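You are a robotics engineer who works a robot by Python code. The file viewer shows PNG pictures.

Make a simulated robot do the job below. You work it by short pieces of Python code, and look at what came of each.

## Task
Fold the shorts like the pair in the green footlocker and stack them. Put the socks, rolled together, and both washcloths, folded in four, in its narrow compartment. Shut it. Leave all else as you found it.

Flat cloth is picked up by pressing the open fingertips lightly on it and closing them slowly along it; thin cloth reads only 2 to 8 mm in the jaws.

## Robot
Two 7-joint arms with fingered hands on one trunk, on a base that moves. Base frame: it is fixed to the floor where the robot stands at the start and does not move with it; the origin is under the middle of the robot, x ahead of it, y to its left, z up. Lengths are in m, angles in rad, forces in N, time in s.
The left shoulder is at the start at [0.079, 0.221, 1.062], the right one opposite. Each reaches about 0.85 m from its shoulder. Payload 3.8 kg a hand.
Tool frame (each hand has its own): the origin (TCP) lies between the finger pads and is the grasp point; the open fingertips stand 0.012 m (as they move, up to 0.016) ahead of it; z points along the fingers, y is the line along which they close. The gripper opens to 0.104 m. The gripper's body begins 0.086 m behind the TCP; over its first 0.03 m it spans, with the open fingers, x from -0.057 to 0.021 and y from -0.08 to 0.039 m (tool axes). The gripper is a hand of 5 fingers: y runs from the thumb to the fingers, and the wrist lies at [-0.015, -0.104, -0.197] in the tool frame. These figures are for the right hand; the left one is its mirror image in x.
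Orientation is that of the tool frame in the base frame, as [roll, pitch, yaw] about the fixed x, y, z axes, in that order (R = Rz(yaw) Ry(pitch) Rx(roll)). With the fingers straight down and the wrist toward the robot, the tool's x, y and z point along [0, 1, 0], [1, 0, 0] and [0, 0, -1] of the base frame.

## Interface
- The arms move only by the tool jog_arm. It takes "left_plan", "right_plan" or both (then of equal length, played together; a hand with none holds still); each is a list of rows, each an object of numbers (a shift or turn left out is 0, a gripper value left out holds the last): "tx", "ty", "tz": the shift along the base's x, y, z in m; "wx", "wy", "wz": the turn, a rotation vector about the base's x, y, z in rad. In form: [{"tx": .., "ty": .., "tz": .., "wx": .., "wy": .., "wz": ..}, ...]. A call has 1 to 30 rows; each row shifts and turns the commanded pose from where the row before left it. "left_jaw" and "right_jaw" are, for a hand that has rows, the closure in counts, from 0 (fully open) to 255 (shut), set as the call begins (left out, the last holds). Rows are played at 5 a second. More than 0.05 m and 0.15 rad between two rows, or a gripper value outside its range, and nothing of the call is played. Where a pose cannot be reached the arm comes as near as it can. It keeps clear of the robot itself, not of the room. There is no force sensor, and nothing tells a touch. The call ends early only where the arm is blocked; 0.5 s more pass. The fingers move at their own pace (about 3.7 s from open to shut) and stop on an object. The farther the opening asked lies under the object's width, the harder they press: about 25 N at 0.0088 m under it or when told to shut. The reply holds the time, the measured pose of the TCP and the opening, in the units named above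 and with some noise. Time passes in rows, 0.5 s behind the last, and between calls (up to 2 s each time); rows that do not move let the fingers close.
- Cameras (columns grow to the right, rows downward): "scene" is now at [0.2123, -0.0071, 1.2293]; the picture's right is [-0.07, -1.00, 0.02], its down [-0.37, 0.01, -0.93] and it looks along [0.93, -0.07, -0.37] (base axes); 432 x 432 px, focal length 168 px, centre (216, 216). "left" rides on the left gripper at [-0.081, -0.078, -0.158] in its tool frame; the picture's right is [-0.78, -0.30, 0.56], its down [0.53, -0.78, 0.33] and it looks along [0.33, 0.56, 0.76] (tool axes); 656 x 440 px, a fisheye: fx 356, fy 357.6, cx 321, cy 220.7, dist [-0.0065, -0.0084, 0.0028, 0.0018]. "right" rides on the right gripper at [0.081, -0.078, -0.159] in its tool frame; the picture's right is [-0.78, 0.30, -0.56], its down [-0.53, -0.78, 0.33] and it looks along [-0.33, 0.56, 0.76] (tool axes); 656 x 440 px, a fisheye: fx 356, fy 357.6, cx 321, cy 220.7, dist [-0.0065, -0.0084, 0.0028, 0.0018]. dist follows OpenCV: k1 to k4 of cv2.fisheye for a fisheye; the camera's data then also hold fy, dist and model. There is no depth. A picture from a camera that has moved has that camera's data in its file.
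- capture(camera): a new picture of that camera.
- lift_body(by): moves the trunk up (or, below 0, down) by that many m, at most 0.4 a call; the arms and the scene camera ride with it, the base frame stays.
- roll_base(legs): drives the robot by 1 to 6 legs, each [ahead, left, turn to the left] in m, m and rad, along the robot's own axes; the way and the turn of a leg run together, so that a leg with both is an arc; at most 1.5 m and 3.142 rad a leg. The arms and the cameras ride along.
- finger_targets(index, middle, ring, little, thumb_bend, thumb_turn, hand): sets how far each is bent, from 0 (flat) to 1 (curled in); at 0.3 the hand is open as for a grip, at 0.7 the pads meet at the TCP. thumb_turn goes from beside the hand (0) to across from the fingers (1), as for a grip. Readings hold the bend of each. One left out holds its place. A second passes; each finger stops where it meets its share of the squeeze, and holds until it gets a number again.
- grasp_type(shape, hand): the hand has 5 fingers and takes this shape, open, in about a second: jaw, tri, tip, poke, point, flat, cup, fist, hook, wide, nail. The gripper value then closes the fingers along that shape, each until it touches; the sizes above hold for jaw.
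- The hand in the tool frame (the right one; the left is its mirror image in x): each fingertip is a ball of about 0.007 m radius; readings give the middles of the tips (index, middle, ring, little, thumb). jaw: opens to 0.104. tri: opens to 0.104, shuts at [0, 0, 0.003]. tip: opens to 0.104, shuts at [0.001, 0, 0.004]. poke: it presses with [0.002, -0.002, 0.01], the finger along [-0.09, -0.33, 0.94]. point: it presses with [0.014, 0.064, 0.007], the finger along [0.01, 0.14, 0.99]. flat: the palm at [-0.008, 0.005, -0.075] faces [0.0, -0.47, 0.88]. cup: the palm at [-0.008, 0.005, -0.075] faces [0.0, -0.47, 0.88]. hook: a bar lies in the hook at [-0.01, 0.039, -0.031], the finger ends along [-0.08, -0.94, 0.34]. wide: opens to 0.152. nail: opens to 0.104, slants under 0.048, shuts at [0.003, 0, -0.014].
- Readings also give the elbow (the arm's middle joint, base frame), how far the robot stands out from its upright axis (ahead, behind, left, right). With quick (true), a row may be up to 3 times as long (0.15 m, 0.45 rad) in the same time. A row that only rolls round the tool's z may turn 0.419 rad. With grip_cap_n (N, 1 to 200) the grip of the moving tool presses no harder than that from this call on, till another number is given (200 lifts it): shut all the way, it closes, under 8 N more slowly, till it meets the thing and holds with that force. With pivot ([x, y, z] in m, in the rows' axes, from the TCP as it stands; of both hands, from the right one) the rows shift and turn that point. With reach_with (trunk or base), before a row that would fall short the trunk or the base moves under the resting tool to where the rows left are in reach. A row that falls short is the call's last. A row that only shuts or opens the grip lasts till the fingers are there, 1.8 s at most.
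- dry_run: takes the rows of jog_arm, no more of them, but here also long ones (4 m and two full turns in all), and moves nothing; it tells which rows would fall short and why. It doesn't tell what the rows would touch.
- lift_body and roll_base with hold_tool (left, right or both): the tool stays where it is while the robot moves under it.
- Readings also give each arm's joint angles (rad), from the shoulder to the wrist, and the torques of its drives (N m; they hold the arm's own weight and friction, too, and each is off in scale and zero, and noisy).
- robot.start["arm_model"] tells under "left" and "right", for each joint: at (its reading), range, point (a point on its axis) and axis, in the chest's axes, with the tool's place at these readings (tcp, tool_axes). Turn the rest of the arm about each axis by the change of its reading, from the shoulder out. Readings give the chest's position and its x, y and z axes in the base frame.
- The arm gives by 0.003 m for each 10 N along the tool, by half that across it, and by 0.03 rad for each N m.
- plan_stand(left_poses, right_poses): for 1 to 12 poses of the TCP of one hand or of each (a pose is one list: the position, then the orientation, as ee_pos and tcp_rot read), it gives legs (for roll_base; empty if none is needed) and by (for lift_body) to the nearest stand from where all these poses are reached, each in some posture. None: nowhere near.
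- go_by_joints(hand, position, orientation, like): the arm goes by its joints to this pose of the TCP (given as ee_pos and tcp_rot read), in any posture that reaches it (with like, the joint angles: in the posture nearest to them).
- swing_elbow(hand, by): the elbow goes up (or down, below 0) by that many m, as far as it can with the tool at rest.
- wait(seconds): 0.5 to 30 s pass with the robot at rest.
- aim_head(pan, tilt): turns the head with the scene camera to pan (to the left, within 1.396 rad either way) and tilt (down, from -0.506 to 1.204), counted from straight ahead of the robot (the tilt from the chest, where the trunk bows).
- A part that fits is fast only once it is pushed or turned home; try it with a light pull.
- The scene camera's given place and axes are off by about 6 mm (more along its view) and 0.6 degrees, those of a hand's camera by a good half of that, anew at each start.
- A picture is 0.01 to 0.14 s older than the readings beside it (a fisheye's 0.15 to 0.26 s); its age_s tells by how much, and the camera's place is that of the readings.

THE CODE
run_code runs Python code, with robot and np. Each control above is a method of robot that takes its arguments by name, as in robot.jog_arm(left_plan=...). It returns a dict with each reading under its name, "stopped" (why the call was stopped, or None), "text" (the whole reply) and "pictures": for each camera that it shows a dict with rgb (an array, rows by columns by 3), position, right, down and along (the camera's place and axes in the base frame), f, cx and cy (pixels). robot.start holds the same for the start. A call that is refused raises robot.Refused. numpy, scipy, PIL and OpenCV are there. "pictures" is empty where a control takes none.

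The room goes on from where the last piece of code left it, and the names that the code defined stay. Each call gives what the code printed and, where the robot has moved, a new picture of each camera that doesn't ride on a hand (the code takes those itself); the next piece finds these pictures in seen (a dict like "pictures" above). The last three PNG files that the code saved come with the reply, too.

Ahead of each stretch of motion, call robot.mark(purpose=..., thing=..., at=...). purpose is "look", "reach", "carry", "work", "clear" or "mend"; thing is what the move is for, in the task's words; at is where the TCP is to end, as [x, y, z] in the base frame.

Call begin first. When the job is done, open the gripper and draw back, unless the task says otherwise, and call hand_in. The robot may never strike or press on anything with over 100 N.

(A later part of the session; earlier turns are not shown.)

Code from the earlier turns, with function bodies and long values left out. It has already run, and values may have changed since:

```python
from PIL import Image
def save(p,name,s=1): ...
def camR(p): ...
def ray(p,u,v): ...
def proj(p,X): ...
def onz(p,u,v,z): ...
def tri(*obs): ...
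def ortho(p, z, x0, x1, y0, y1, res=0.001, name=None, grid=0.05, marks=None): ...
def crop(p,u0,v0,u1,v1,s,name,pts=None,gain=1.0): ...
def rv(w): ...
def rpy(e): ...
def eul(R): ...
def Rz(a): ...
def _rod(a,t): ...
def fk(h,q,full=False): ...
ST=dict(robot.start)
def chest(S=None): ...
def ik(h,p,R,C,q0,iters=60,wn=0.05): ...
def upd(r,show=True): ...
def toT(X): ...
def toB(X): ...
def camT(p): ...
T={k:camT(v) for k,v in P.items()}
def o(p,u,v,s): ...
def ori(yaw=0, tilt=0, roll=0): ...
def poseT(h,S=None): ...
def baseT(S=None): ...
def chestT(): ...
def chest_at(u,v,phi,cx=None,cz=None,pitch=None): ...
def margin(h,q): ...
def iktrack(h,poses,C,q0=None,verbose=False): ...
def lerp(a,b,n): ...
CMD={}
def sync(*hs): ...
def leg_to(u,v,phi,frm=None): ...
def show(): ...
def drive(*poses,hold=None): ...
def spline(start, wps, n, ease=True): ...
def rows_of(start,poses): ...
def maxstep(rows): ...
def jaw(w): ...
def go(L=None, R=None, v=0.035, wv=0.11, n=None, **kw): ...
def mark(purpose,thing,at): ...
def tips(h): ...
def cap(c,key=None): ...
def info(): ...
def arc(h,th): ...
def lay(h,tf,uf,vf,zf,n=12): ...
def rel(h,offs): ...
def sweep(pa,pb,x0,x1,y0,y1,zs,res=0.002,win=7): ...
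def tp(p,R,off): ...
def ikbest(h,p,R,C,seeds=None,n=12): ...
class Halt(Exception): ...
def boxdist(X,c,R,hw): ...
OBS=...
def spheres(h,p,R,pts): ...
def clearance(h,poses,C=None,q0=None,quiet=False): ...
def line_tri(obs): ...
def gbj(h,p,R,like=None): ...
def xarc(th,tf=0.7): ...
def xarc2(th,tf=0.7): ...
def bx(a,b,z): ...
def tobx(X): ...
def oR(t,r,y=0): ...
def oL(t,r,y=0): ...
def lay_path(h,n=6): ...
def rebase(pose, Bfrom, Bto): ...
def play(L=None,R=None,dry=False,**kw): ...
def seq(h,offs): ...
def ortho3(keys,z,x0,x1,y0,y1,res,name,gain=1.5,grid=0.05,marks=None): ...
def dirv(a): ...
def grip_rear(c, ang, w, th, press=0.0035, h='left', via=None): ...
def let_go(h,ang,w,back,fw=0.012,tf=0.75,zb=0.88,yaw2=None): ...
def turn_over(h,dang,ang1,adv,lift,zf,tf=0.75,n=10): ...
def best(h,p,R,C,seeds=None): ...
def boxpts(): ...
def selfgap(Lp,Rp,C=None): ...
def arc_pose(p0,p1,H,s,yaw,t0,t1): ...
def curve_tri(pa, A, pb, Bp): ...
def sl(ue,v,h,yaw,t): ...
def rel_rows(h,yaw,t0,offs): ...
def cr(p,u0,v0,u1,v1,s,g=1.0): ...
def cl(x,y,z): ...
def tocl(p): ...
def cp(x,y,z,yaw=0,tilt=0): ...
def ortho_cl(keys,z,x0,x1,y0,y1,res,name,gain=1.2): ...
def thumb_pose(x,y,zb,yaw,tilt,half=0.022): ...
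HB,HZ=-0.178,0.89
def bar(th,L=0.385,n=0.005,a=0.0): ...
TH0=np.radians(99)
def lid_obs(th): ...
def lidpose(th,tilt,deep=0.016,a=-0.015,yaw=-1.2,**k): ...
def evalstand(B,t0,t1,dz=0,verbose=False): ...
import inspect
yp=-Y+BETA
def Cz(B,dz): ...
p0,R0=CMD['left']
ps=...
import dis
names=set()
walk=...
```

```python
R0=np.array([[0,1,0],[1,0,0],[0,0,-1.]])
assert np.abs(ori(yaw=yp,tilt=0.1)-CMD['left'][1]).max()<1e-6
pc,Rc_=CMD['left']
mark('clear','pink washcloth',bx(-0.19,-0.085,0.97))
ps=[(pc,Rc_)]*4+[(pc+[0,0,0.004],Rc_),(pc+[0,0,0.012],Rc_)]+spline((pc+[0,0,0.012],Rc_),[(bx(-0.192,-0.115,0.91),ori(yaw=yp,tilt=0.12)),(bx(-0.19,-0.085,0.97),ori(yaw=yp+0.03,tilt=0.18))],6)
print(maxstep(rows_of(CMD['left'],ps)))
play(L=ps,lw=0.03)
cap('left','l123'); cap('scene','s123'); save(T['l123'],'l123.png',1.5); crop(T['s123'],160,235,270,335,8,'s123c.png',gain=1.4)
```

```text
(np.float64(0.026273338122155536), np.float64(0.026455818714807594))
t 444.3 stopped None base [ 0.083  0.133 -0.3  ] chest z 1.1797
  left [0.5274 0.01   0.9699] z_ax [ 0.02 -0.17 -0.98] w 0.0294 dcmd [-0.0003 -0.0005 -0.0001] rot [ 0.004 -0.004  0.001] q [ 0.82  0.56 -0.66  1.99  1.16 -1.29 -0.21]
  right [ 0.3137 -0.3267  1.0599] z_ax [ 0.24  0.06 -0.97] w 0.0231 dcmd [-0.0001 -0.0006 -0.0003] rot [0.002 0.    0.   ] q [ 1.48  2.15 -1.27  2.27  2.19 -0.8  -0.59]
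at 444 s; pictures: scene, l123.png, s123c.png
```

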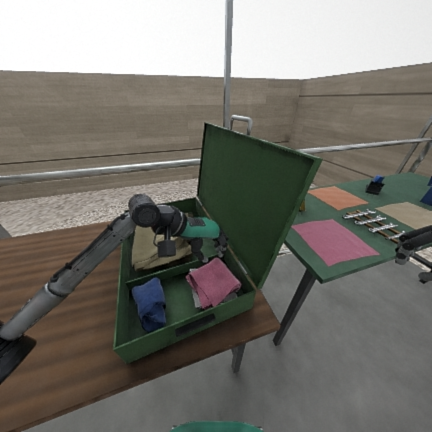

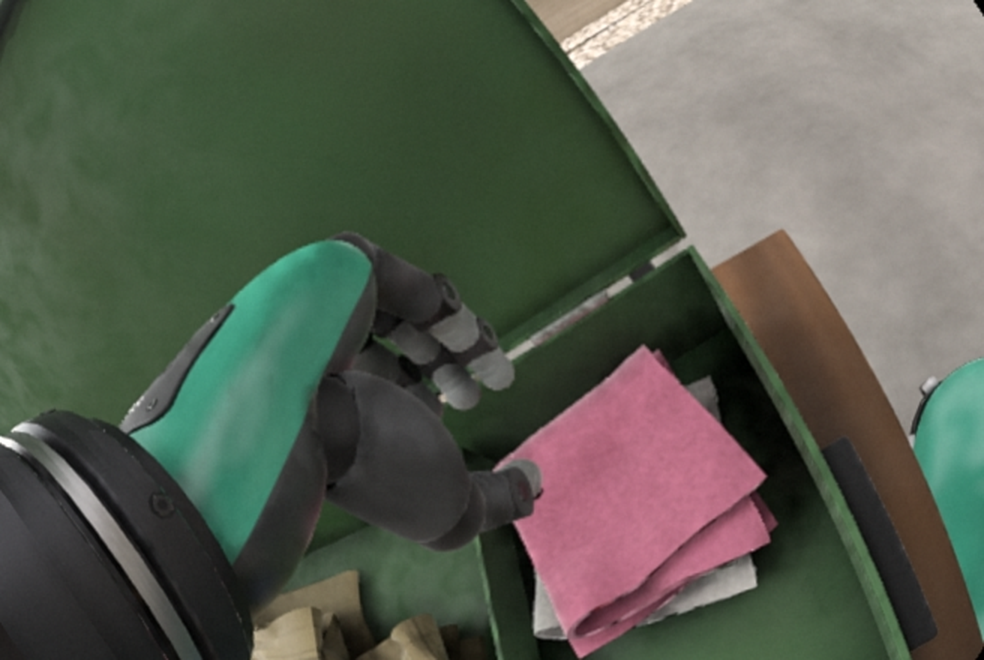

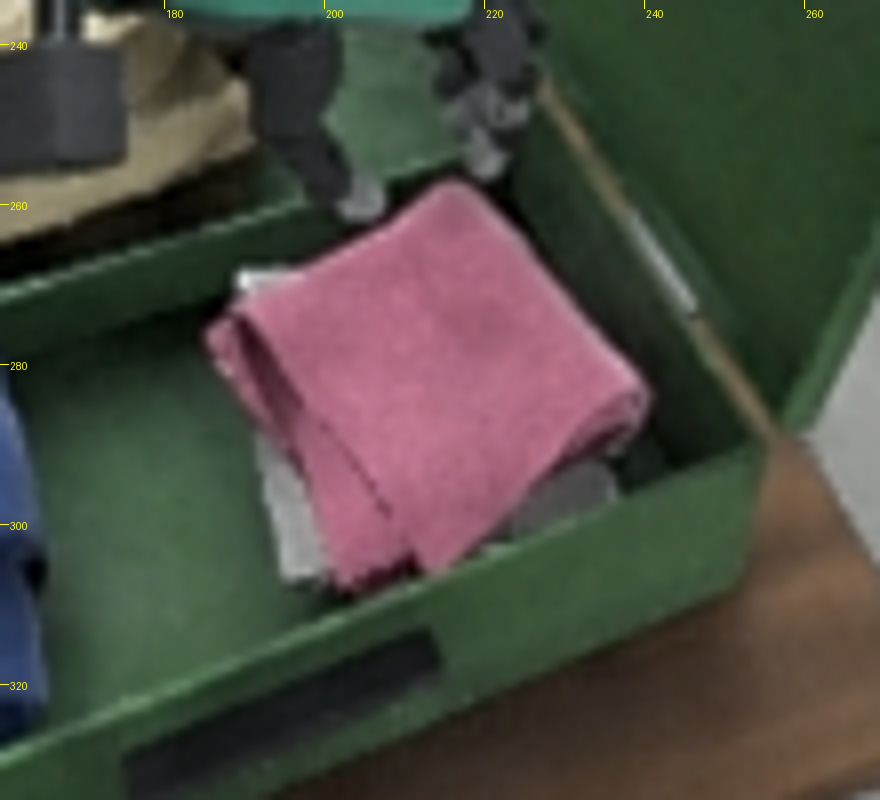

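```python
pl,psn=T['l123'],T['s123']
for nm,a_,b_ in [('spine near',(429,232),(239.5,282.5)),('spine far',(330,312),(216,257)),('top near-left',(511,318),(213.5,306)),('far-left top',(381,420),(189,273)),('far-left low',(388,438),(185,276.5)),('white nearleft',(504,390),(194.5,306.5))]:
    X_,e_=tri((pl,*a_),(psn,*b_)); print(nm,tobx(X_).round(3),e_)
crop(pl,310,210,540,440,4,'l123c.png',gain=1.2)
print([k for k in T if k[0]=='s'][-40:])
```

```text
spine near [-0.235 -0.157  0.864] [0.0007, 0.0007]
spine far [-0.14  -0.118  0.893] [0.0016, 0.0016]
top near-left [-0.264 -0.061  0.849] [0.0002, 0.0002]
far-left top [-0.157 -0.022  0.883] [0.0007, 0.0007]
far-left low [-0.148 -0.01   0.86 ] [0.0012, 0.0012]
white nearleft [-0.237 -0.014  0.834] [0.0016, 0.0016]
['s79', 's80', 's81', 's82', 's84', 's85', 's86', 's87', 's88', 's90', 's91', 's92', 's93', 's94', 's95', 's96', 's97', 's98', 's100', 's101', 's102', 's104', 's105', 's106', 's107', 's108', 's109', 's110', 's111', 's112', 's113', 's114', 's115', 's116', 's118', 's119', 's120', 's121', 's122', 's123']
at 444 s; pictures: l123c.png
```

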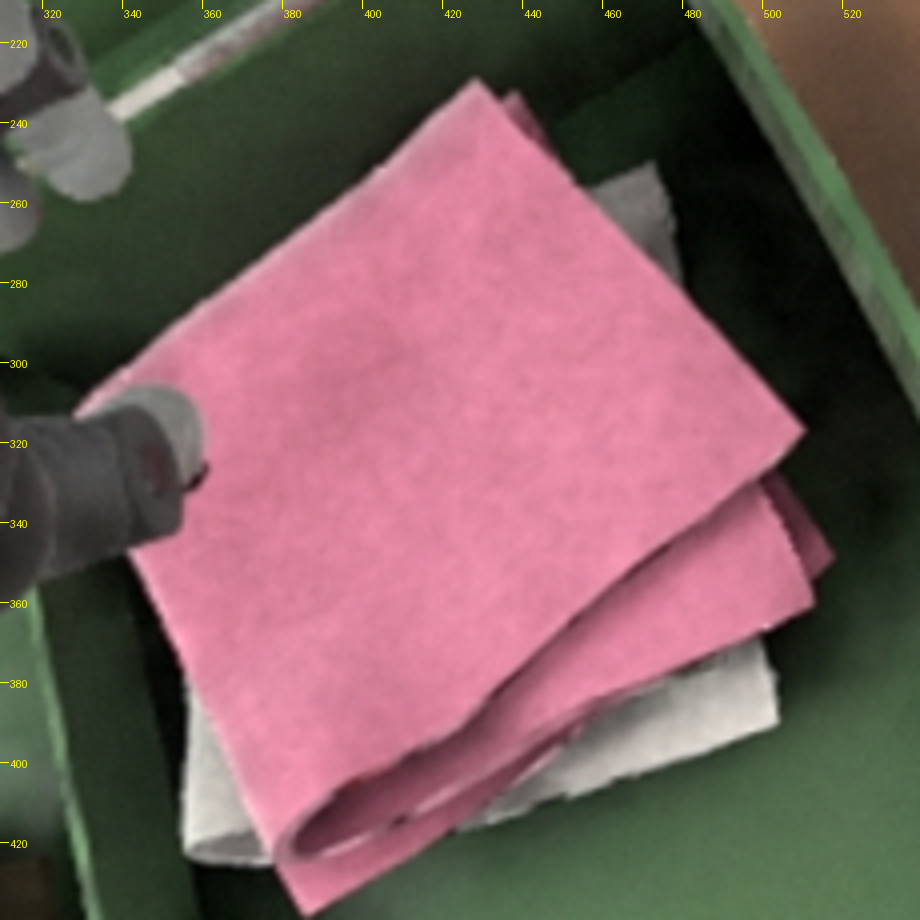

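```python
cand=[]
for k in T:
    try:
        u_,v_=proj(T[k],bar(TH0,L=0.4)); H_,W_=np.asarray(T[k]['rgb']).shape[:2]
        o_,d_=ray(T[k],u_,v_); dv=bar(TH0,L=0.4)-o_
        if 15<u_<W_-15 and 15<v_<H_-15 and dv@d_>0.99*np.linalg.norm(dv): cand.append((k,round(u_),round(v_),o_.round(2),round(np.linalg.norm(dv),2)))
    except Exception as ex: pass
for c_ in cand: print(c_)
```

```text
('s0', 202, 127, array([ 0.21, -0.04,  1.23]), np.float64(0.53))
('r3', 586, 352, array([0.36, 0.79, 1.45]), np.float64(1.01))
('l31', 229, 24, array([0.51, 0.85, 1.24]), np.float64(1.01))
('s32', 383, 29, array([0.37, 0.31, 1.2 ]), np.float64(0.58))
('s33', 383, 29, array([0.37, 0.31, 1.2 ]), np.float64(0.58))
('s34', 382, 29, array([0.37, 0.31, 1.2 ]), np.float64(0.58))
('s35', 383, 28, array([0.37, 0.31, 1.2 ]), np.float64(0.58))
('s36', 383, 29, array([0.37, 0.31, 1.2 ]), np.float64(0.58))
('s37', 383, 29, array([0.37, 0.31, 1.2 ]), np.float64(0.58))
('l49', 275, 25, array([0.52, 0.98, 0.89]), np.float64(1.2))
('r74', 638, 173, array([0.26, 0.42, 0.91]), np.float64(0.81))
('r75', 622, 167, array([0.24, 0.42, 0.88]), np.float64(0.84))
('l79', 56, 19, array([0.38, 0.55, 1.03]), np.float64(0.81))
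('l80', 196, 81, array([0.37, 0.74, 0.89]), np.float64(1.03))
('l81', 139, 32, array([0.37, 0.77, 0.96]), np.float64(1.02))
('s85', 329, 40, array([0.08, 0.44, 1.2 ]), np.float64(0.88))
('s86', 329, 40, array([0.08, 0.44, 1.2 ]), np.float64(0.88))
('s87', 329, 41, array([0.08, 0.44, 1.2 ]), np.float64(0.88))
('_l108', 47, 30, array([0.41, 0.23, 0.92]), np.float64(0.61))
('_l110', 28, 53, array([0.36, 0.24, 0.94]), np.float64(0.63))
('l113', 211, 44, array([0.43, 0.83, 0.91]), np.float64(1.08))
('s120', 239, 116, array([0.22, 0.09, 1.32]), np.float64(0.56))
('s121', 239, 116, array([0.22, 0.09, 1.32]), np.float64(0.56))
('s122', 239, 116, array([0.22, 0.09, 1.32]), np.float64(0.56))
('s123', 239, 116, array([0.22, 0.09, 1.32]), np.float64(0.56))
at 444 s; pictures: none, as the robot has not moved
```

```python
ims=[]
for k,hw in (('s0',20),('s34',28),('s86',20),('_l108',45),('s123',20),('r3',30)):
    u_,v_=[int(x) for x in proj(T[k],bar(TH0,L=0.4))]
    u0=max(0,u_-hw); v0=max(0,v_-hw+5); sc=200/hw
    crop(T[k],u0,v0,u0+2*hw,v0+2*hw,sc,'tmp.png',pts=[bar(TH0,L=0.4,a=a_) for a_ in (-0.05,0,0.05)]+[bx(a_,HB+0.356*np.cos(TH0),HZ+0.356*np.sin(TH0)) for a_ in (-0.05,0.05)])
    ims.append(Image.open('tmp.png').copy().resize((400,400)))
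M=Image.new('RGB',(1200,800))
for i,im in enumerate(ims): M.paste(im,(400*(i%3),400*(i//3)))
M.save('hm.png')
```

```text
at 444 s; pictures: tmp.png, hm.png
```

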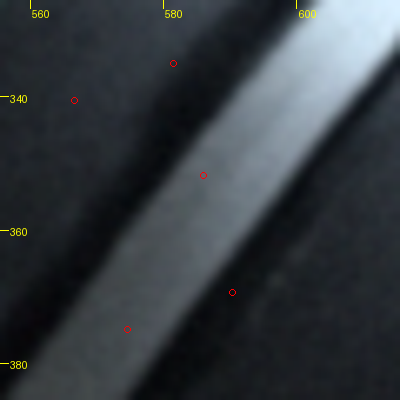

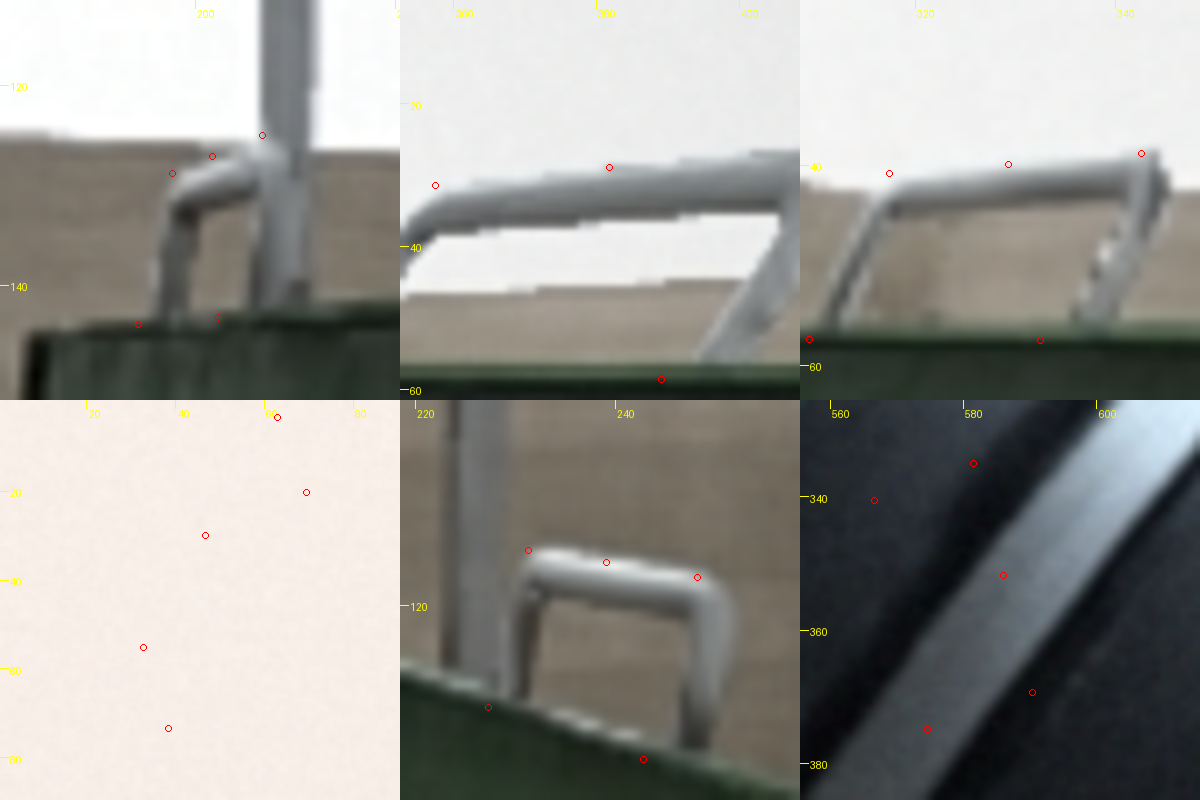

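```python
def lidc(X,th=TH0):
    a_,b_,z_=tobx(X); db,dz_=b_-HB,z_-HZ
    return np.round([a_,db*np.cos(th)+dz_*np.sin(th),-db*np.sin(th)+dz_*np.cos(th)],4)
Xf,e_=tri((T['s0'],198.3,131.5),(T['s86'],316.7,43.7),(T['s123'],231.3,116),(T['s34'],356,36.5)); print(lidc(Xf),e_)
Xn,e_=tri((T['s0'],207,127.5),(T['s86'],343.2,41),(T['s123'],249.6,118.7)); print(lidc(Xn),e_)
gp=lidpose(TH0,0.65,L=0.395,n=0.008)
pre=(gp[0]-gp[1][:,2]*0.075,gp[1]); print(tobx(gp[0]),tobx(pre[0]))
wp=[(bx(-0.13,-0.06,1.12),ori(yaw=-1.33,tilt=0.42)),(bx(-0.06,-0.11,1.28),ori(yaw=-1.22,tilt=0.62)),pre]
ps=spline(CMD['left'],wp,14)
play(L=ps,dry=True)
iktrack('left',ps[1::2]+[gp],chestT(),verbose=True);
```

```text
[0.0505 0.3941 0.0074] [0.001, 0.0005, 0.0025, 0.0013]
[-0.0548  0.3956  0.006 ] [0.0017, 0.0002, 0.0019]
[-0.01225158 -0.25697786  1.26614808] [-0.02513479 -0.21345565  1.32585436]
left near: {} ikerr 0.000 margin 0.50 qend [ 1.71  0.15 -0.65  1.    1.28 -1.07 -0.24]
{'left_plan': array([0.055, 0.071])}
every row is in reach
left fingertips at the last pose, as now bent (base frame): [[0.715, 0.0, 1.336], [0.73, 0.009, 1.336], [0.744, 0.019, 1.339], [0.753, 0.032, 1.35], [0.702, 0.034, 1.309]]
l [0.539 0.022 1.002] err 0.000 0.000 q [ 0.84  0.61 -0.6   2.01  1.22 -1.28 -0.2 ] mm 0.51 elbow [0.41 0.43 1.01]
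l [0.559 0.035 1.056] err 0.000 0.000 q [ 0.9   0.64 -0.52  2.    1.3  -1.28 -0.18] mm 0.51 elbow [0.42 0.43 1.02]
l [0.592 0.04  1.136] err 0.000 0.000 q [ 1.03  0.62 -0.44  1.92  1.35 -1.28 -0.14] mm 0.60 elbow [0.43 0.42 1.05]
l [0.634 0.019 1.235] err 0.000 0.000 q [ 1.29  0.5  -0.46  1.69  1.33 -1.28 -0.11] mm 0.73 elbow [0.46 0.38 1.1 ]
l [ 0.669 -0.017  1.293] err 0.000 0.000 q [ 1.47  0.38 -0.51  1.45  1.28 -1.22 -0.14] mm 0.78 elbow [0.48 0.34 1.14]
l [ 0.69  -0.067  1.317] err 0.000 0.000 q [ 1.61  0.23 -0.57  1.19  1.25 -1.15 -0.19] mm 0.64 elbow [0.48 0.3  1.18]
l [ 0.703 -0.104  1.326] err 0.000 0.000 q [ 1.69  0.13 -0.6   1.    1.24 -1.09 -0.25] mm 0.53 elbow [0.47 0.27 1.2 ]
l [ 0.719 -0.146  1.266] err 0.000 0.000 q [ 1.62  0.05 -0.64  0.91  1.23 -0.96 -0.32] mm 0.45 elbow [0.47 0.25 1.18]
at 444 s; pictures: scene
```

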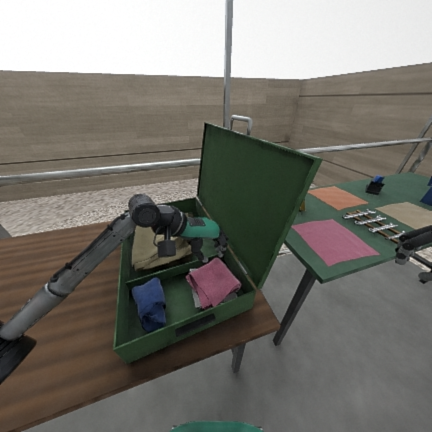

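```python
def evalarc(y0,y1,t0,t1,verbose=False):
    C=chestT(); g_=lidpose(TH0,t0,yaw=y0,L=0.395,n=0.007,a=-0.02)
    res=iktrack('left',lerp(CMD['left'],g_,12),C); q=res[-1][0]; cl_=(9,);ms=[]
    for th in np.linspace(TH0,0,12):
        k=1-th/TH0; p_,R_=lidpose(th,t0+(t1-t0)*k,yaw=y0+(y1-y0)*k,L=0.395,n=0.007,a=-0.02); q,ep,er,pts=ik('left',p_,R_,C,q,iters=40); ms.append((margin('left',q).min(),ep,abs(q[5])))
        if verbose: print(round(np.degrees(th)),q.round(2),pts[3].round(2),round(ep,3))
        for c,r_,nm in spheres('left',p_,R_,pts):
            cl_=min(cl_,(round(boxdist(c,*OBS['table'])-r_,3),nm,'table'))
            if nm in('knuckles','hand'): continue
            cl_=min(cl_,(round(boxdist(c,*lid_obs(th))-r_,3),nm,'lid'))
    return np.round([min(m[0] for m in ms),max(m[1] for m in ms),min(m[2] for m in ms)],3),cl_,q.round(1)
for y0,y1,t0,t1 in [(-1.2,-1.2,0.65,0.9),(-1.35,-1.35,0.65,0.9),(-1.45,-1.45,0.65,0.9),(-1.35,-1.25,0.55,0.85),(-1.35,-1.25,0.55,0.75),(-1.4,-1.3,0.5,0.8)]:
    print((y0,y1,t0,t1),evalarc(y0,y1,t0,t1))
evalarc(-1.35,-1.25,0.55,0.85,True)
print([np.round(j['range'],2) for j in robot.start['arm_model']['left']['joints']] if 'joints' in robot.start['arm_model']['left'] else robot.start['arm_model']['left'])
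```

```text
(-1.2, -1.2, 0.65, 0.9) (array([0.473, 0.   , 0.956]), (np.float64(0.068), 'wrist', 'table'), array([ 0.2,  0.6,  0.3,  1.3,  2. , -1.3, -1.5]))
(-1.35, -1.35, 0.65, 0.9) (array([0.417, 0.   , 1.03 ]), (np.float64(0.068), 'wrist', 'table'), array([ 0.4,  0.6,  0.3,  1.1,  2. , -1.5, -1.6]))
(-1.45, -1.45, 0.65, 0.9) (array([0.355, 0.   , 1.104]), (np.float64(0.068), 'wrist', 'table'), array([ 0.5,  0.6,  0.2,  1. ,  2. , -1.6, -1.6]))
(-1.35, -1.25, 0.55, 0.85) (array([0.366, 0.   , 1.103]), (np.float64(0.078), 'wrist', 'table'), array([ 0.3,  0.6,  0.3,  1.3,  2. , -1.4, -1.5]))
(-1.35, -1.25, 0.55, 0.75) (array([0.366, 0.   , 1.103]), (np.float64(0.089), 'elbow', 'table'), array([ 0.2,  0.7,  0.2,  1.3,  2. , -1.3, -1.4]))
(-1.4, -1.3, 0.5, 0.8) (array([1.910e-01, 1.000e-03, 1.169e+00]), (np.float64(0.078), 'elbow', 'table'), array([ 0.3,  0.6,  0.3,  1.3,  1.9, -1.4, -1.5]))
99 [ 1.77 -0.04 -0.62  0.58  1.41 -1.1  -0.6 ] [0.45 0.22 1.23] 0.0
90 [ 1.63  0.17 -0.6   0.96  1.42 -1.17 -0.46] [0.47 0.28 1.19] 0.0
81 [ 1.52  0.34 -0.55  1.19  1.46 -1.21 -0.41] [0.48 0.33 1.15] 0.0
72 [ 1.39  0.5  -0.47  1.37  1.53 -1.23 -0.41] [0.47 0.38 1.13] 0.0
63 [ 1.24  0.63 -0.36  1.5   1.62 -1.23 -0.45] [0.45 0.42 1.1 ] 0.0
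54 [ 1.05  0.75 -0.24  1.59  1.72 -1.22 -0.54] [0.43 0.46 1.07] 0.0
45 [ 0.83  0.83 -0.09  1.64  1.83 -1.2  -0.66] [0.4  0.49 1.05] 0.0
36 [ 0.61  0.85  0.06  1.65  1.91 -1.2  -0.81] [0.36 0.51 1.02] 0.0
27 [ 0.43  0.82  0.19  1.62  1.96 -1.22 -0.98] [0.33 0.52 1.  ] 0.0
18 [ 0.31  0.75  0.26  1.55  1.99 -1.26 -1.14] [0.31 0.51 0.98] 0.0
9 [ 0.26  0.67  0.29  1.44  1.99 -1.31 -1.32] [0.3  0.5  0.96] 0.0
0 [ 0.26  0.59  0.29  1.29  1.99 -1.35 -1.49] [0.3  0.48 0.94] 0.0
{'at': [2.35934, 0.75555, -1.01473, 1.27636, 1.34094, -2.00957, 0.43947], 'range': [[-1.15192, 2.96706], [-0.40143, 2.56563], [-2.56563, 2.56563], [0.03491, 2.51327], [-2.86234, 2.86234], [-2.00713, 2.00713], [-3.00197, 3.00197]], 'point': [[0.0396, 0.1521, 0.0002], [0.0396, 0.2211, 0.0002], [0.0845, 0.2812, 0.0454], [0.1905, 0.403, 0.1743], [0.2239, 0.3865, 0.2767], [0.2647, 0.299, 0.4777], [0.3075, 0.299, 0.4431]], 'axis': [[0.0, -1.0, 0.0], [-0.7096, 0.0, 0.7046], [-0.5129, -0.6857, -0.5165], [0.8577, -0.3842, -0.3417], [-0.1831, 0.3926, -0.9013], [-0.2724, -0.9012, -0.3372], [-0.7773, -0.0005, 0.6291]], 'slides': [False, False, False, False, False, False, False], 'tcp': [0.4138, 0.2844, 0.3115], 'tool_axes': [[0.0052, 1.0, 0.0072], [0.9702, -0.0068, 0.2422], [0.2422, 0.0057, -0.9702]]}
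at 444 s; pictures: none, as the robot has not moved
```

```python
gp=lidpose(TH0,0.62,yaw=-1.3,L=0.395,n=0.007,a=-0.02,deep=0.017)
pre=(gp[0]-gp[1][:,2]*0.06,gp[1])
wp=[(bx(-0.135,-0.065,1.11),ori(yaw=-1.39,tilt=0.40)),(bx(-0.07,-0.125,1.27),ori(yaw=-1.32,tilt=0.58)),pre]
mark('reach','footlocker lid',pre[0])
go(L=wp,v=0.04,lw=0.038)
cap('left','l124'); cap('scene','s124'); save(T['s124'],'s124.png',2)
bp=[bar(TH0,L=0.395,n=0.007,a=a_) for a_ in np.linspace(-0.055,0.05,6)]
crop(T['l124'],0,0,656,440,1.5,'l124.png',pts=bp)
crop(T['s124'],105,195,290,375,5,'s124c.png',gain=1.4)
```

```text
t 448.7 stopped None base [ 0.083  0.133 -0.3  ] chest z 1.1797
  left [ 0.704  -0.1134  1.3137] z_ax [ 0.15 -0.56 -0.82] w 0.037 dcmd [ 0.0002 -0.001  -0.0003] rot [ 0.006 -0.    -0.004] q [ 1.72  0.04 -0.51  0.82  1.28 -1.16 -0.44]
  right [ 0.3137 -0.327   1.0597] z_ax [ 0.24  0.06 -0.97] w 0.0231 dcmd [-0.0002 -0.0009 -0.0005] rot [0.002 0.    0.   ] q [ 1.48  2.15 -1.27  2.27  2.19 -0.8  -0.59]
at 449 s; pictures: scene, s124.png, l124.png, s124c.png
```

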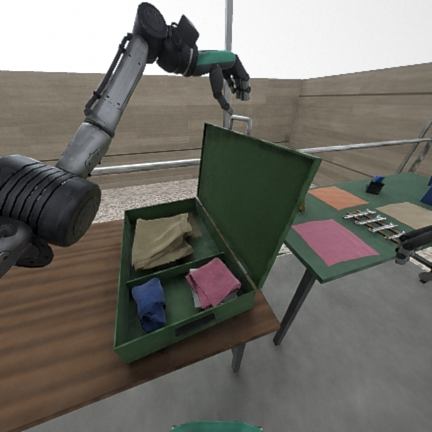

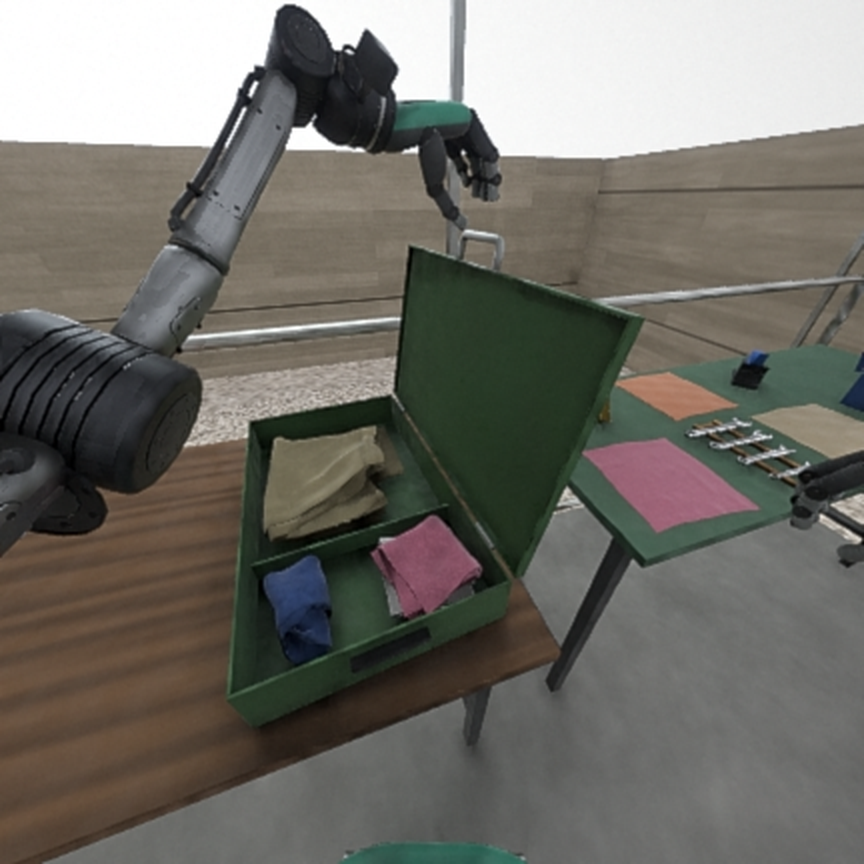

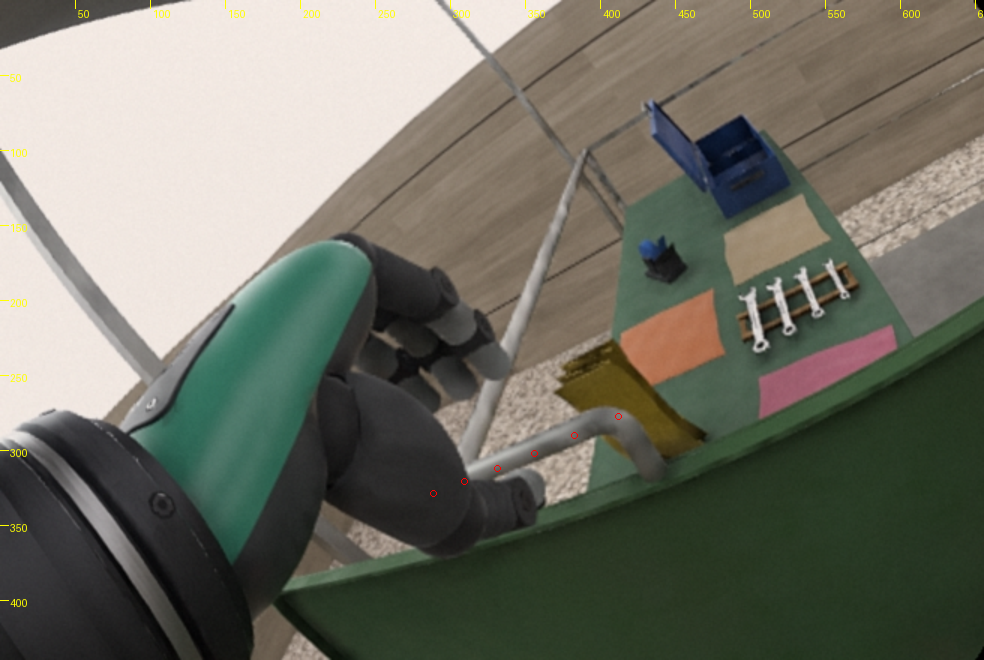

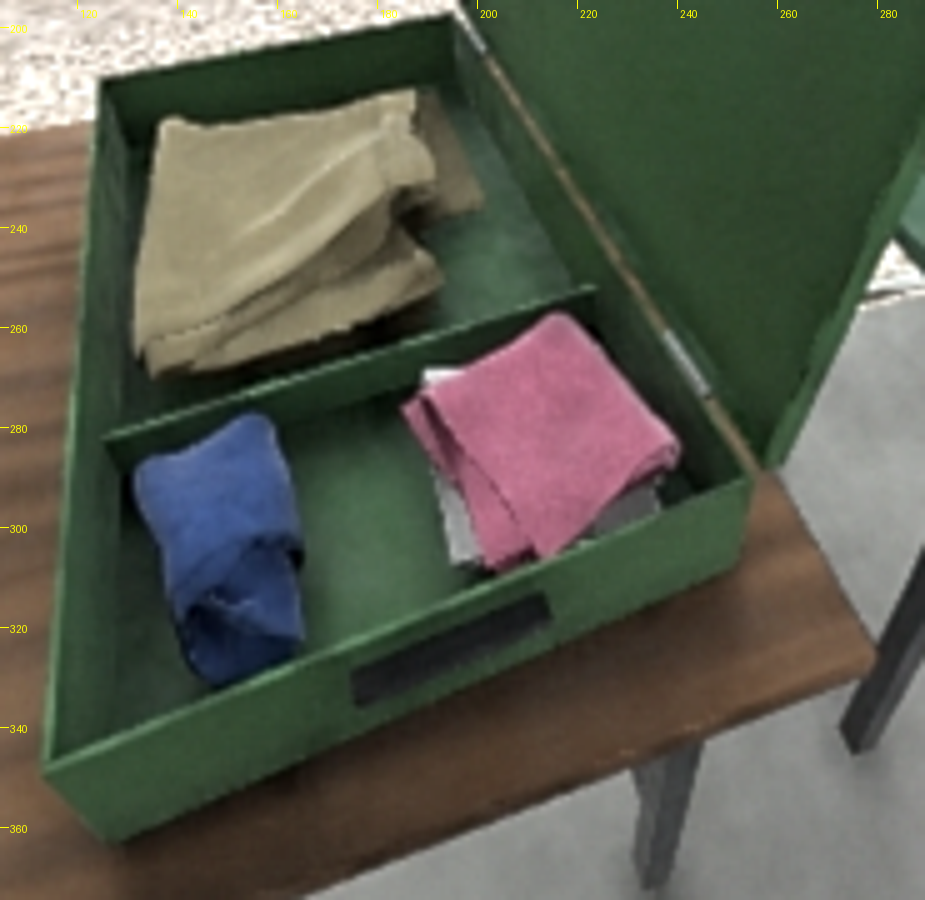

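```python
ortho3(['s124'],0.85,0.40,1.02,-0.12,0.34,0.0007,'o124.png',1.4)
ortho3(['s0'],0.82,0.40,1.02,-0.12,0.34,0.0007,'o0.png',1.4)
crop(T['l124'],280,230,480,380,5,'l124c.png',pts=bp)
```

```text
at 449 s; pictures: o124.png, o0.png, l124c.png
```

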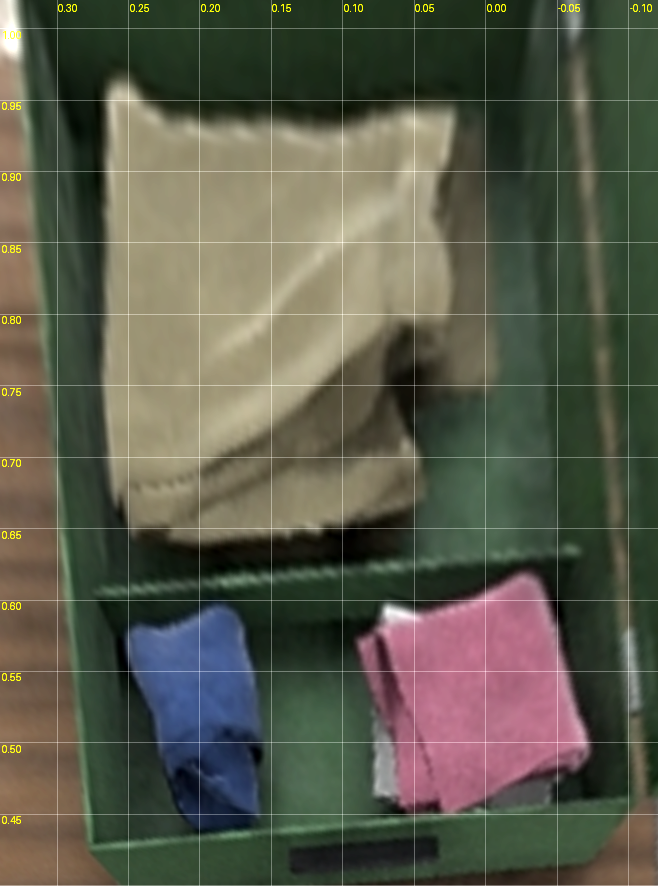

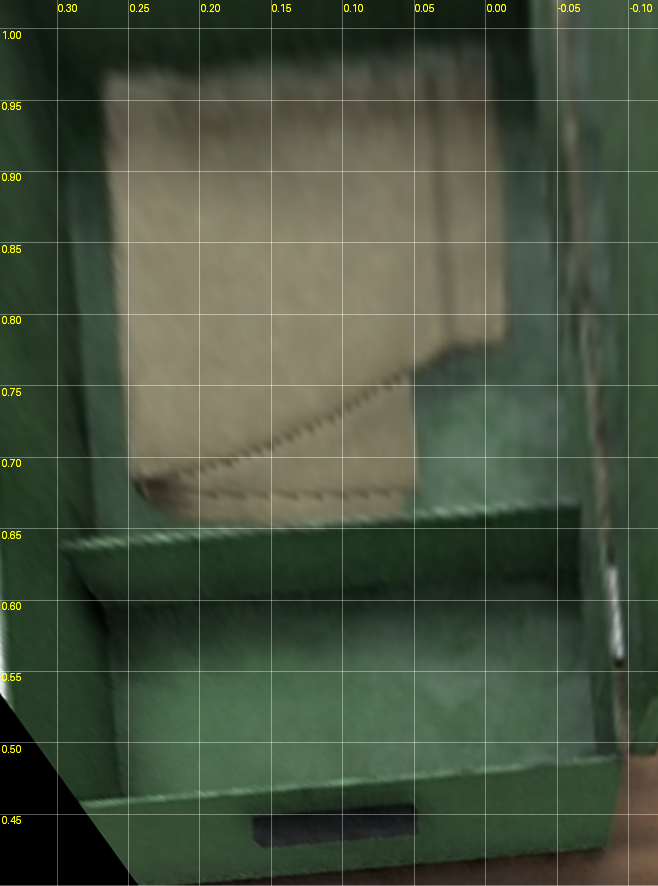

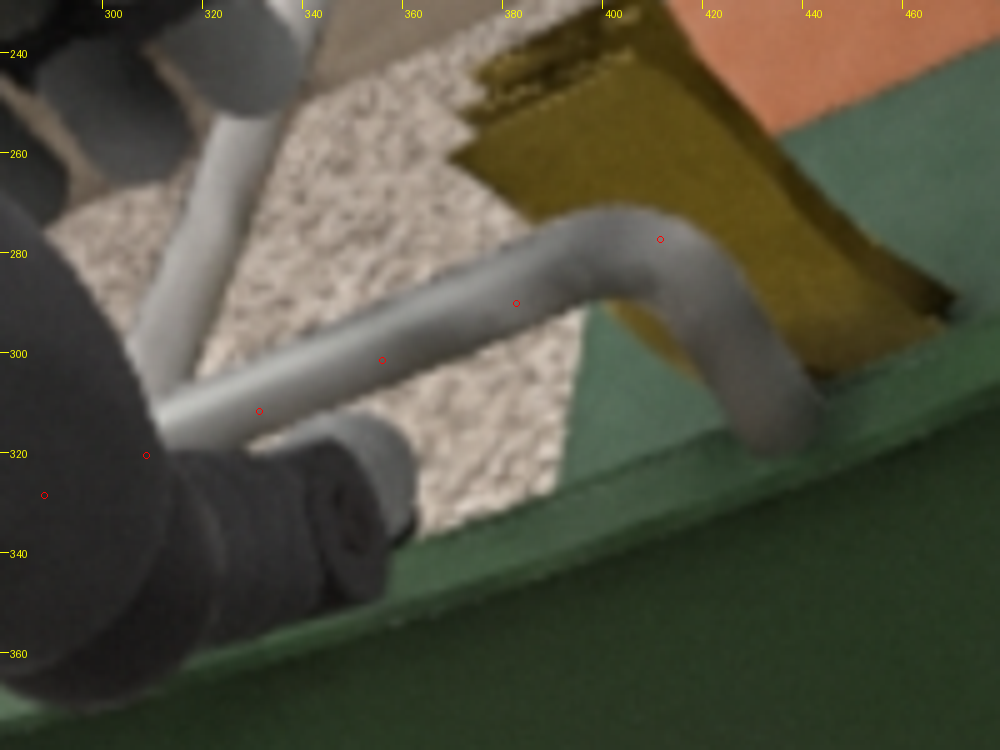

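```python
zt=gp[1][:,2]
mark('reach','footlocker lid',gp[0])
go(L=[(gp[0]-zt*0.012,gp[1])],v=0.018,quiet=True,force=True)
ps=lerp(CMD['left'],gp,5)+[gp]*3
play(L=ps,lw=0,force=True)
info()
cap('left','l125'); cap('scene','s125'); crop(T['l125'],180,170,500,400,3,'l125.png',pts=bp); crop(T['s125'],190,60,290,160,8,'s125.png')
```

```text
t 452.1 stopped None base [ 0.083  0.133 -0.3  ] chest z 1.1797
  left [ 0.7132 -0.1459  1.2647] z_ax [ 0.16 -0.56 -0.81] w 0.0 dcmd [ 0.      0.0001 -0.0005] rot [ 0.003 -0.01  -0.006] q [ 1.65 -0.01 -0.52  0.78  1.26 -1.06 -0.51]
  right [ 0.3136 -0.3264  1.0601] z_ax [ 0.24  0.06 -0.97] w 0.0231 dcmd [-0.0003 -0.0004 -0.0001] rot [0.002 0.    0.   ] q [ 1.48  2.15 -1.27  2.27  2.19 -0.8  -0.59]
  left tq [17.11, -0.14, 2.73, 5.41, 0.61, 1.43, 0.38] bend [0.71, 0.72, 0.67, 0.65, 0.71, 1.0] tipz [1.2571 1.2577 1.2658 1.2773 1.253 ]
  right tq [3.4, 0.76, 8.27, -1.9, 0.29, 1.07, 0.12] bend [0.61, 0.62, 0.61, 0.61, 0.61, 1.0] tipz [1.0541 1.0538 1.0564 1.0694 1.0455]
at 452 s; pictures: scene, l125.png, s125.png
```

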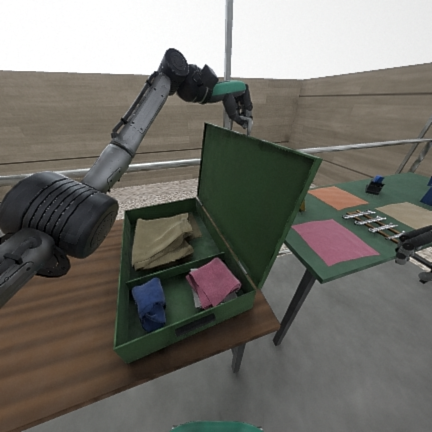

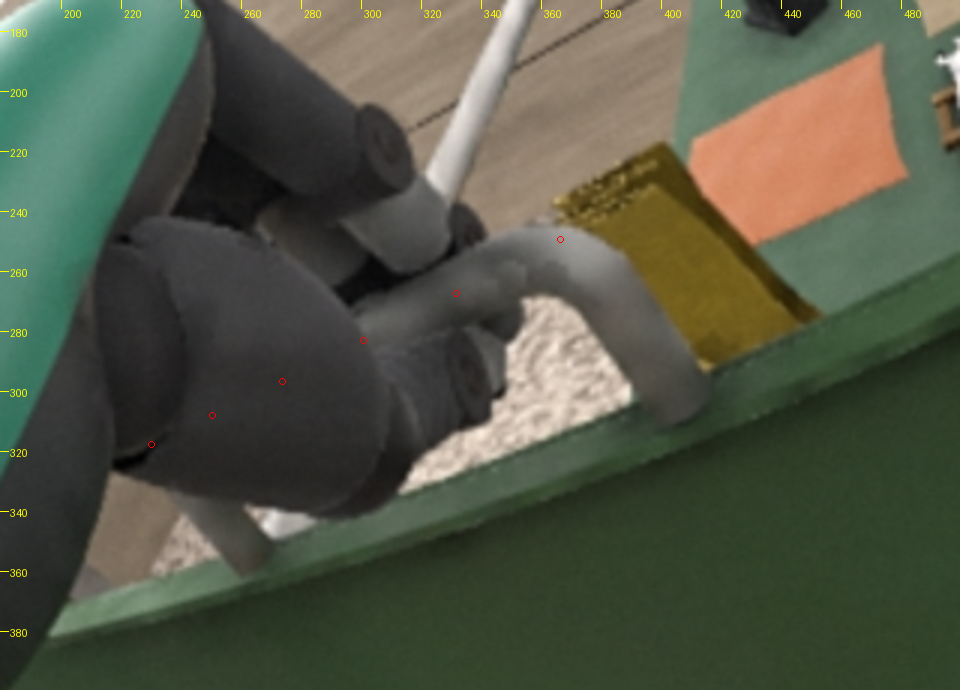

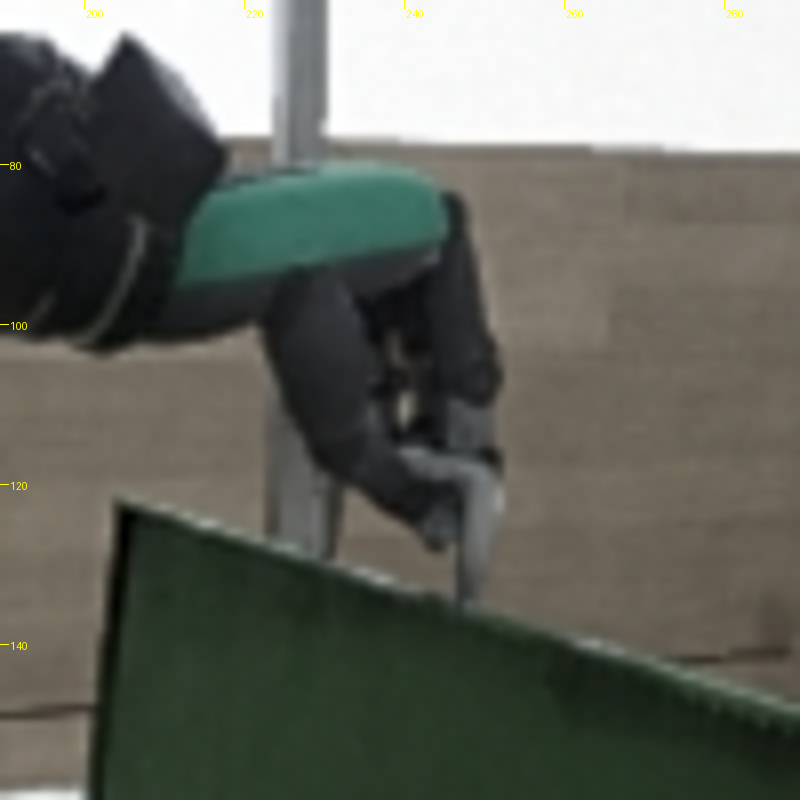

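```python
def lp(th,dz=0.0):
    k=1-th/TH0
    p_,R_=lidpose(th,0.62+(0.80-0.62)*k,yaw=-1.3+0.03*k,L=0.395,n=0.007,a=-0.02,deep=0.016)
    return (p_+[0,0,dz],R_)
def arc(th_a,th_b,n,e=0.55):
    ts=np.arange(1,n+1)/n; ts=ts-e*np.sin(2*np.pi*ts)/(2*np.pi)
    return [lp(th_a+(th_b-th_a)*t_) for t_ in ts]
full=arc(TH0,0,28)
print(robot.dry_run(left_plan=rows_of(CMD['left'],full))['text'][:200])
th1=np.radians(45)
ps=arc(TH0,th1,16); print(maxstep(rows_of(CMD['left'],ps)))
mark('work','footlocker lid',lp(0)[0])
play(L=ps,force=True)
info(); print(toT(ST['left_elbow']))
def bpts(th): return [bar(th,L=0.395,n=0.007,a=a_) for a_ in np.linspace(-0.055,0.05,6)]
cap('left','l126'); cap('scene','s126'); crop(T['l126'],180,170,500,400,3,'l126.png',pts=bpts(th1)); crop(T['s126'],60,120,330,390,3.5,'s126.png',pts=boxpts(),gain=1.3)
```

```text
every row is in reach
left fingertips at the last pose, as now bent (base frame): [[0.606, 0.421, 0.885], [0.621, 0.429, 0.886], [0.638, 0.433, 0.895], [0.649, 0.445, 0.905], [0.609, 0.429, 0.88]]
(np.float64(0.035598593714160756), np.float64(0.009555294594120326))
t 455.9 stopped None base [ 0.083  0.133 -0.3  ] chest z 1.1795
  left [0.6832 0.1936 1.1613] z_ax [ 0.19 -0.63 -0.75] w 0.0 dcmd [-0.0018 -0.0017 -0.0009] rot [ 0.004 -0.008 -0.002] q [ 0.81  0.69  0.04  1.66  1.68 -1.31 -0.63]
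  right [ 0.3135 -0.327   1.0598] z_ax [ 0.24  0.06 -0.97] w 0.0231 dcmd [-0.0004 -0.0009 -0.0004] rot [0.002 0.    0.   ] q [ 1.48  2.15 -1.27  2.27  2.19 -0.8  -0.59]
  left tq [12.79, 6.51, 5.15, 3.51, 0.26, 1.86, 0.33] bend [0.71, 0.72, 0.7, 0.64, 0.73, 1.0] tipz [1.153  1.1544 1.1609 1.1753 1.152 ]
  right tq [2.96, 0.61, 8.38, -1.85, 0.31, 1.1, 0.16] bend [0.61, 0.62, 0.61, 0.61, 0.61, 1.0] tipz [1.0538 1.0535 1.0561 1.0691 1.0452]
[0.40116716 0.46301115 1.0229    ]
at 456 s; pictures: scene, l126.png, s126.png
```

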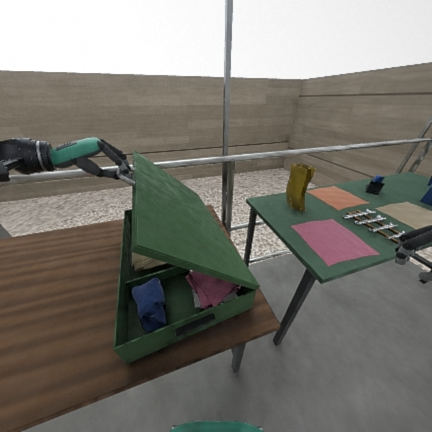

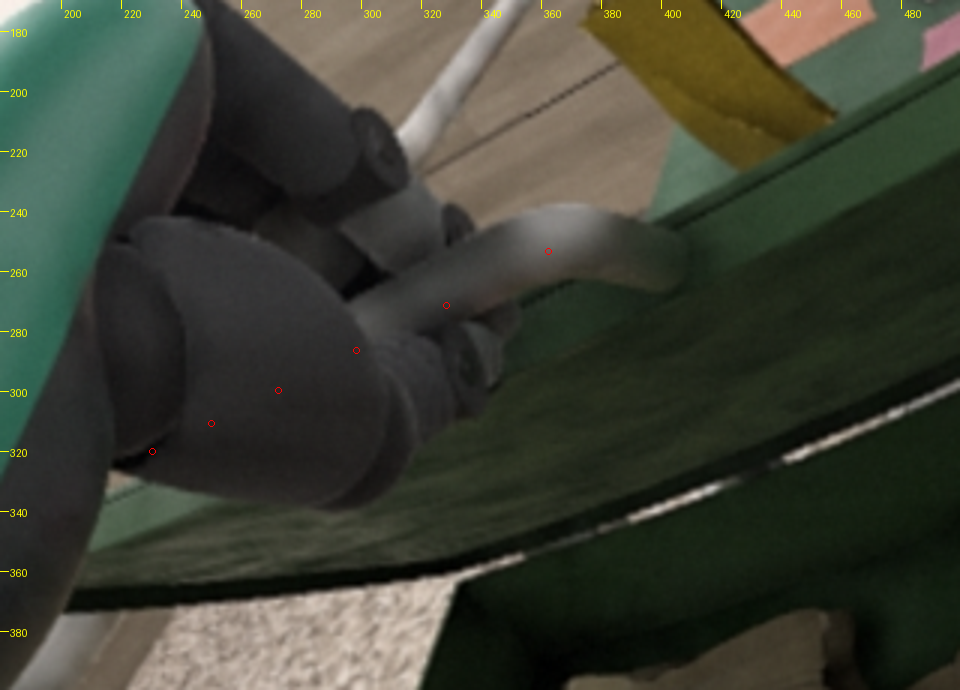

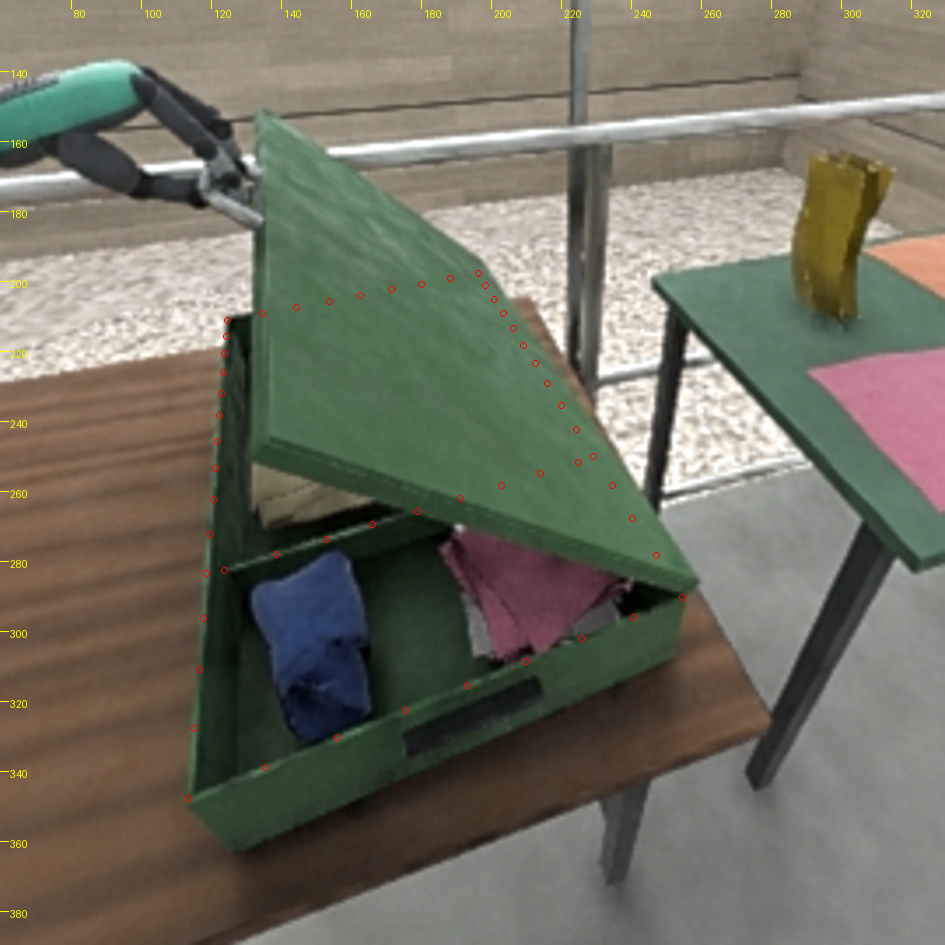

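```python
def lp(th,dz=0.0):
    k=1-th/TH0
    p_,R_=lidpose(th,0.62+(0.78-0.62)*k,yaw=-1.3+0.03*k,L=0.393,n=0.007,a=-0.02,deep=0.016)
    return (p_+[0,0,dz],R_)
th2=np.radians(2.0)
ps=arc(th1,th2,15,e=0.7)
lidopen=OBS['lid']; OBS['lid']=lid_obs(0)
w_,res=clearance('left',ps); print(w_, res[-1][3][3].round(3))
assert w_['table'][0]>0.04
print(robot.dry_run(left_plan=rows_of(CMD['left'],ps))['text'][:40],maxstep(rows_of(CMD['left'],ps)))
play(L=ps,force=True)
info(); print(toT(ST['left_elbow']))
cap('left','l127'); cap('scene','s127'); crop(T['l127'],0,0,656,440,1.5,'l127.png',pts=bpts(th2)); crop(T['s127'],40,160,290,390,4,'s127.png',pts=boxpts(),gain=1.3)
```

```text
left near: {'lid': (0.053, 'knuckles')} ikerr 0.000 margin 0.60 qend [ 0.29  0.56  0.34  1.34  1.85 -1.41 -1.39]
{'wall': (1.02, 'wrist'), 'table': (0.077, 'elbow'), 'rail': (0.332, 'knuckles'), 'wallL': (0.07, 'knuckles'), 'wallR': (0.397, 'knuckles'), 'wallN': (0.166, 'elbow'), 'wallF': (0.272, 'knuckles'), 'div': (0.116, 'knuckles'), 'lid': (0.053, 'knuckles')} [0.302 0.47  0.943]
every row is in reach
left fingertips at (np.float64(0.03320838711839971), np.float64(0.009429287501221701))
t 459.3 stopped None base [ 0.083  0.133 -0.3  ] chest z 1.1796
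  left [0.6743 0.3101 0.8994] z_ax [ 0.21 -0.67 -0.71] w 0.0 dcmd [-0.0013 -0.0023  0.0001] rot [ 0.003 -0.01  -0.   ] q [ 0.29  0.55  0.35  1.36  1.84 -1.41 -1.39]
  right [ 0.3136 -0.3272  1.0597] z_ax [ 0.24  0.06 -0.97] w 0.0231 dcmd [-0.0003 -0.0011 -0.0005] rot [0.002 0.    0.   ] q [ 1.48  2.15 -1.27  2.27  2.19 -0.8  -0.59]
  left tq [9.1, 9.73, 3.9, 5.93, 1.05, 0.91, 0.2] bend [0.7, 0.72, 0.7, 0.64, 0.73, 1.0] tipz [0.892  0.8929 0.8983 0.9146 0.8896]
  right tq [3.14, 0.37, 8.43, -2.05, 0.3, 1.09, 0.08] bend [0.61, 0.62, 0.61, 0.61, 0.61, 1.0] tipz [1.0537 1.0534 1.056  1.069  1.0451]
[0.30067429 0.46849139 0.9409    ]
at 459 s; pictures: scene, l127.png, s127.png
```

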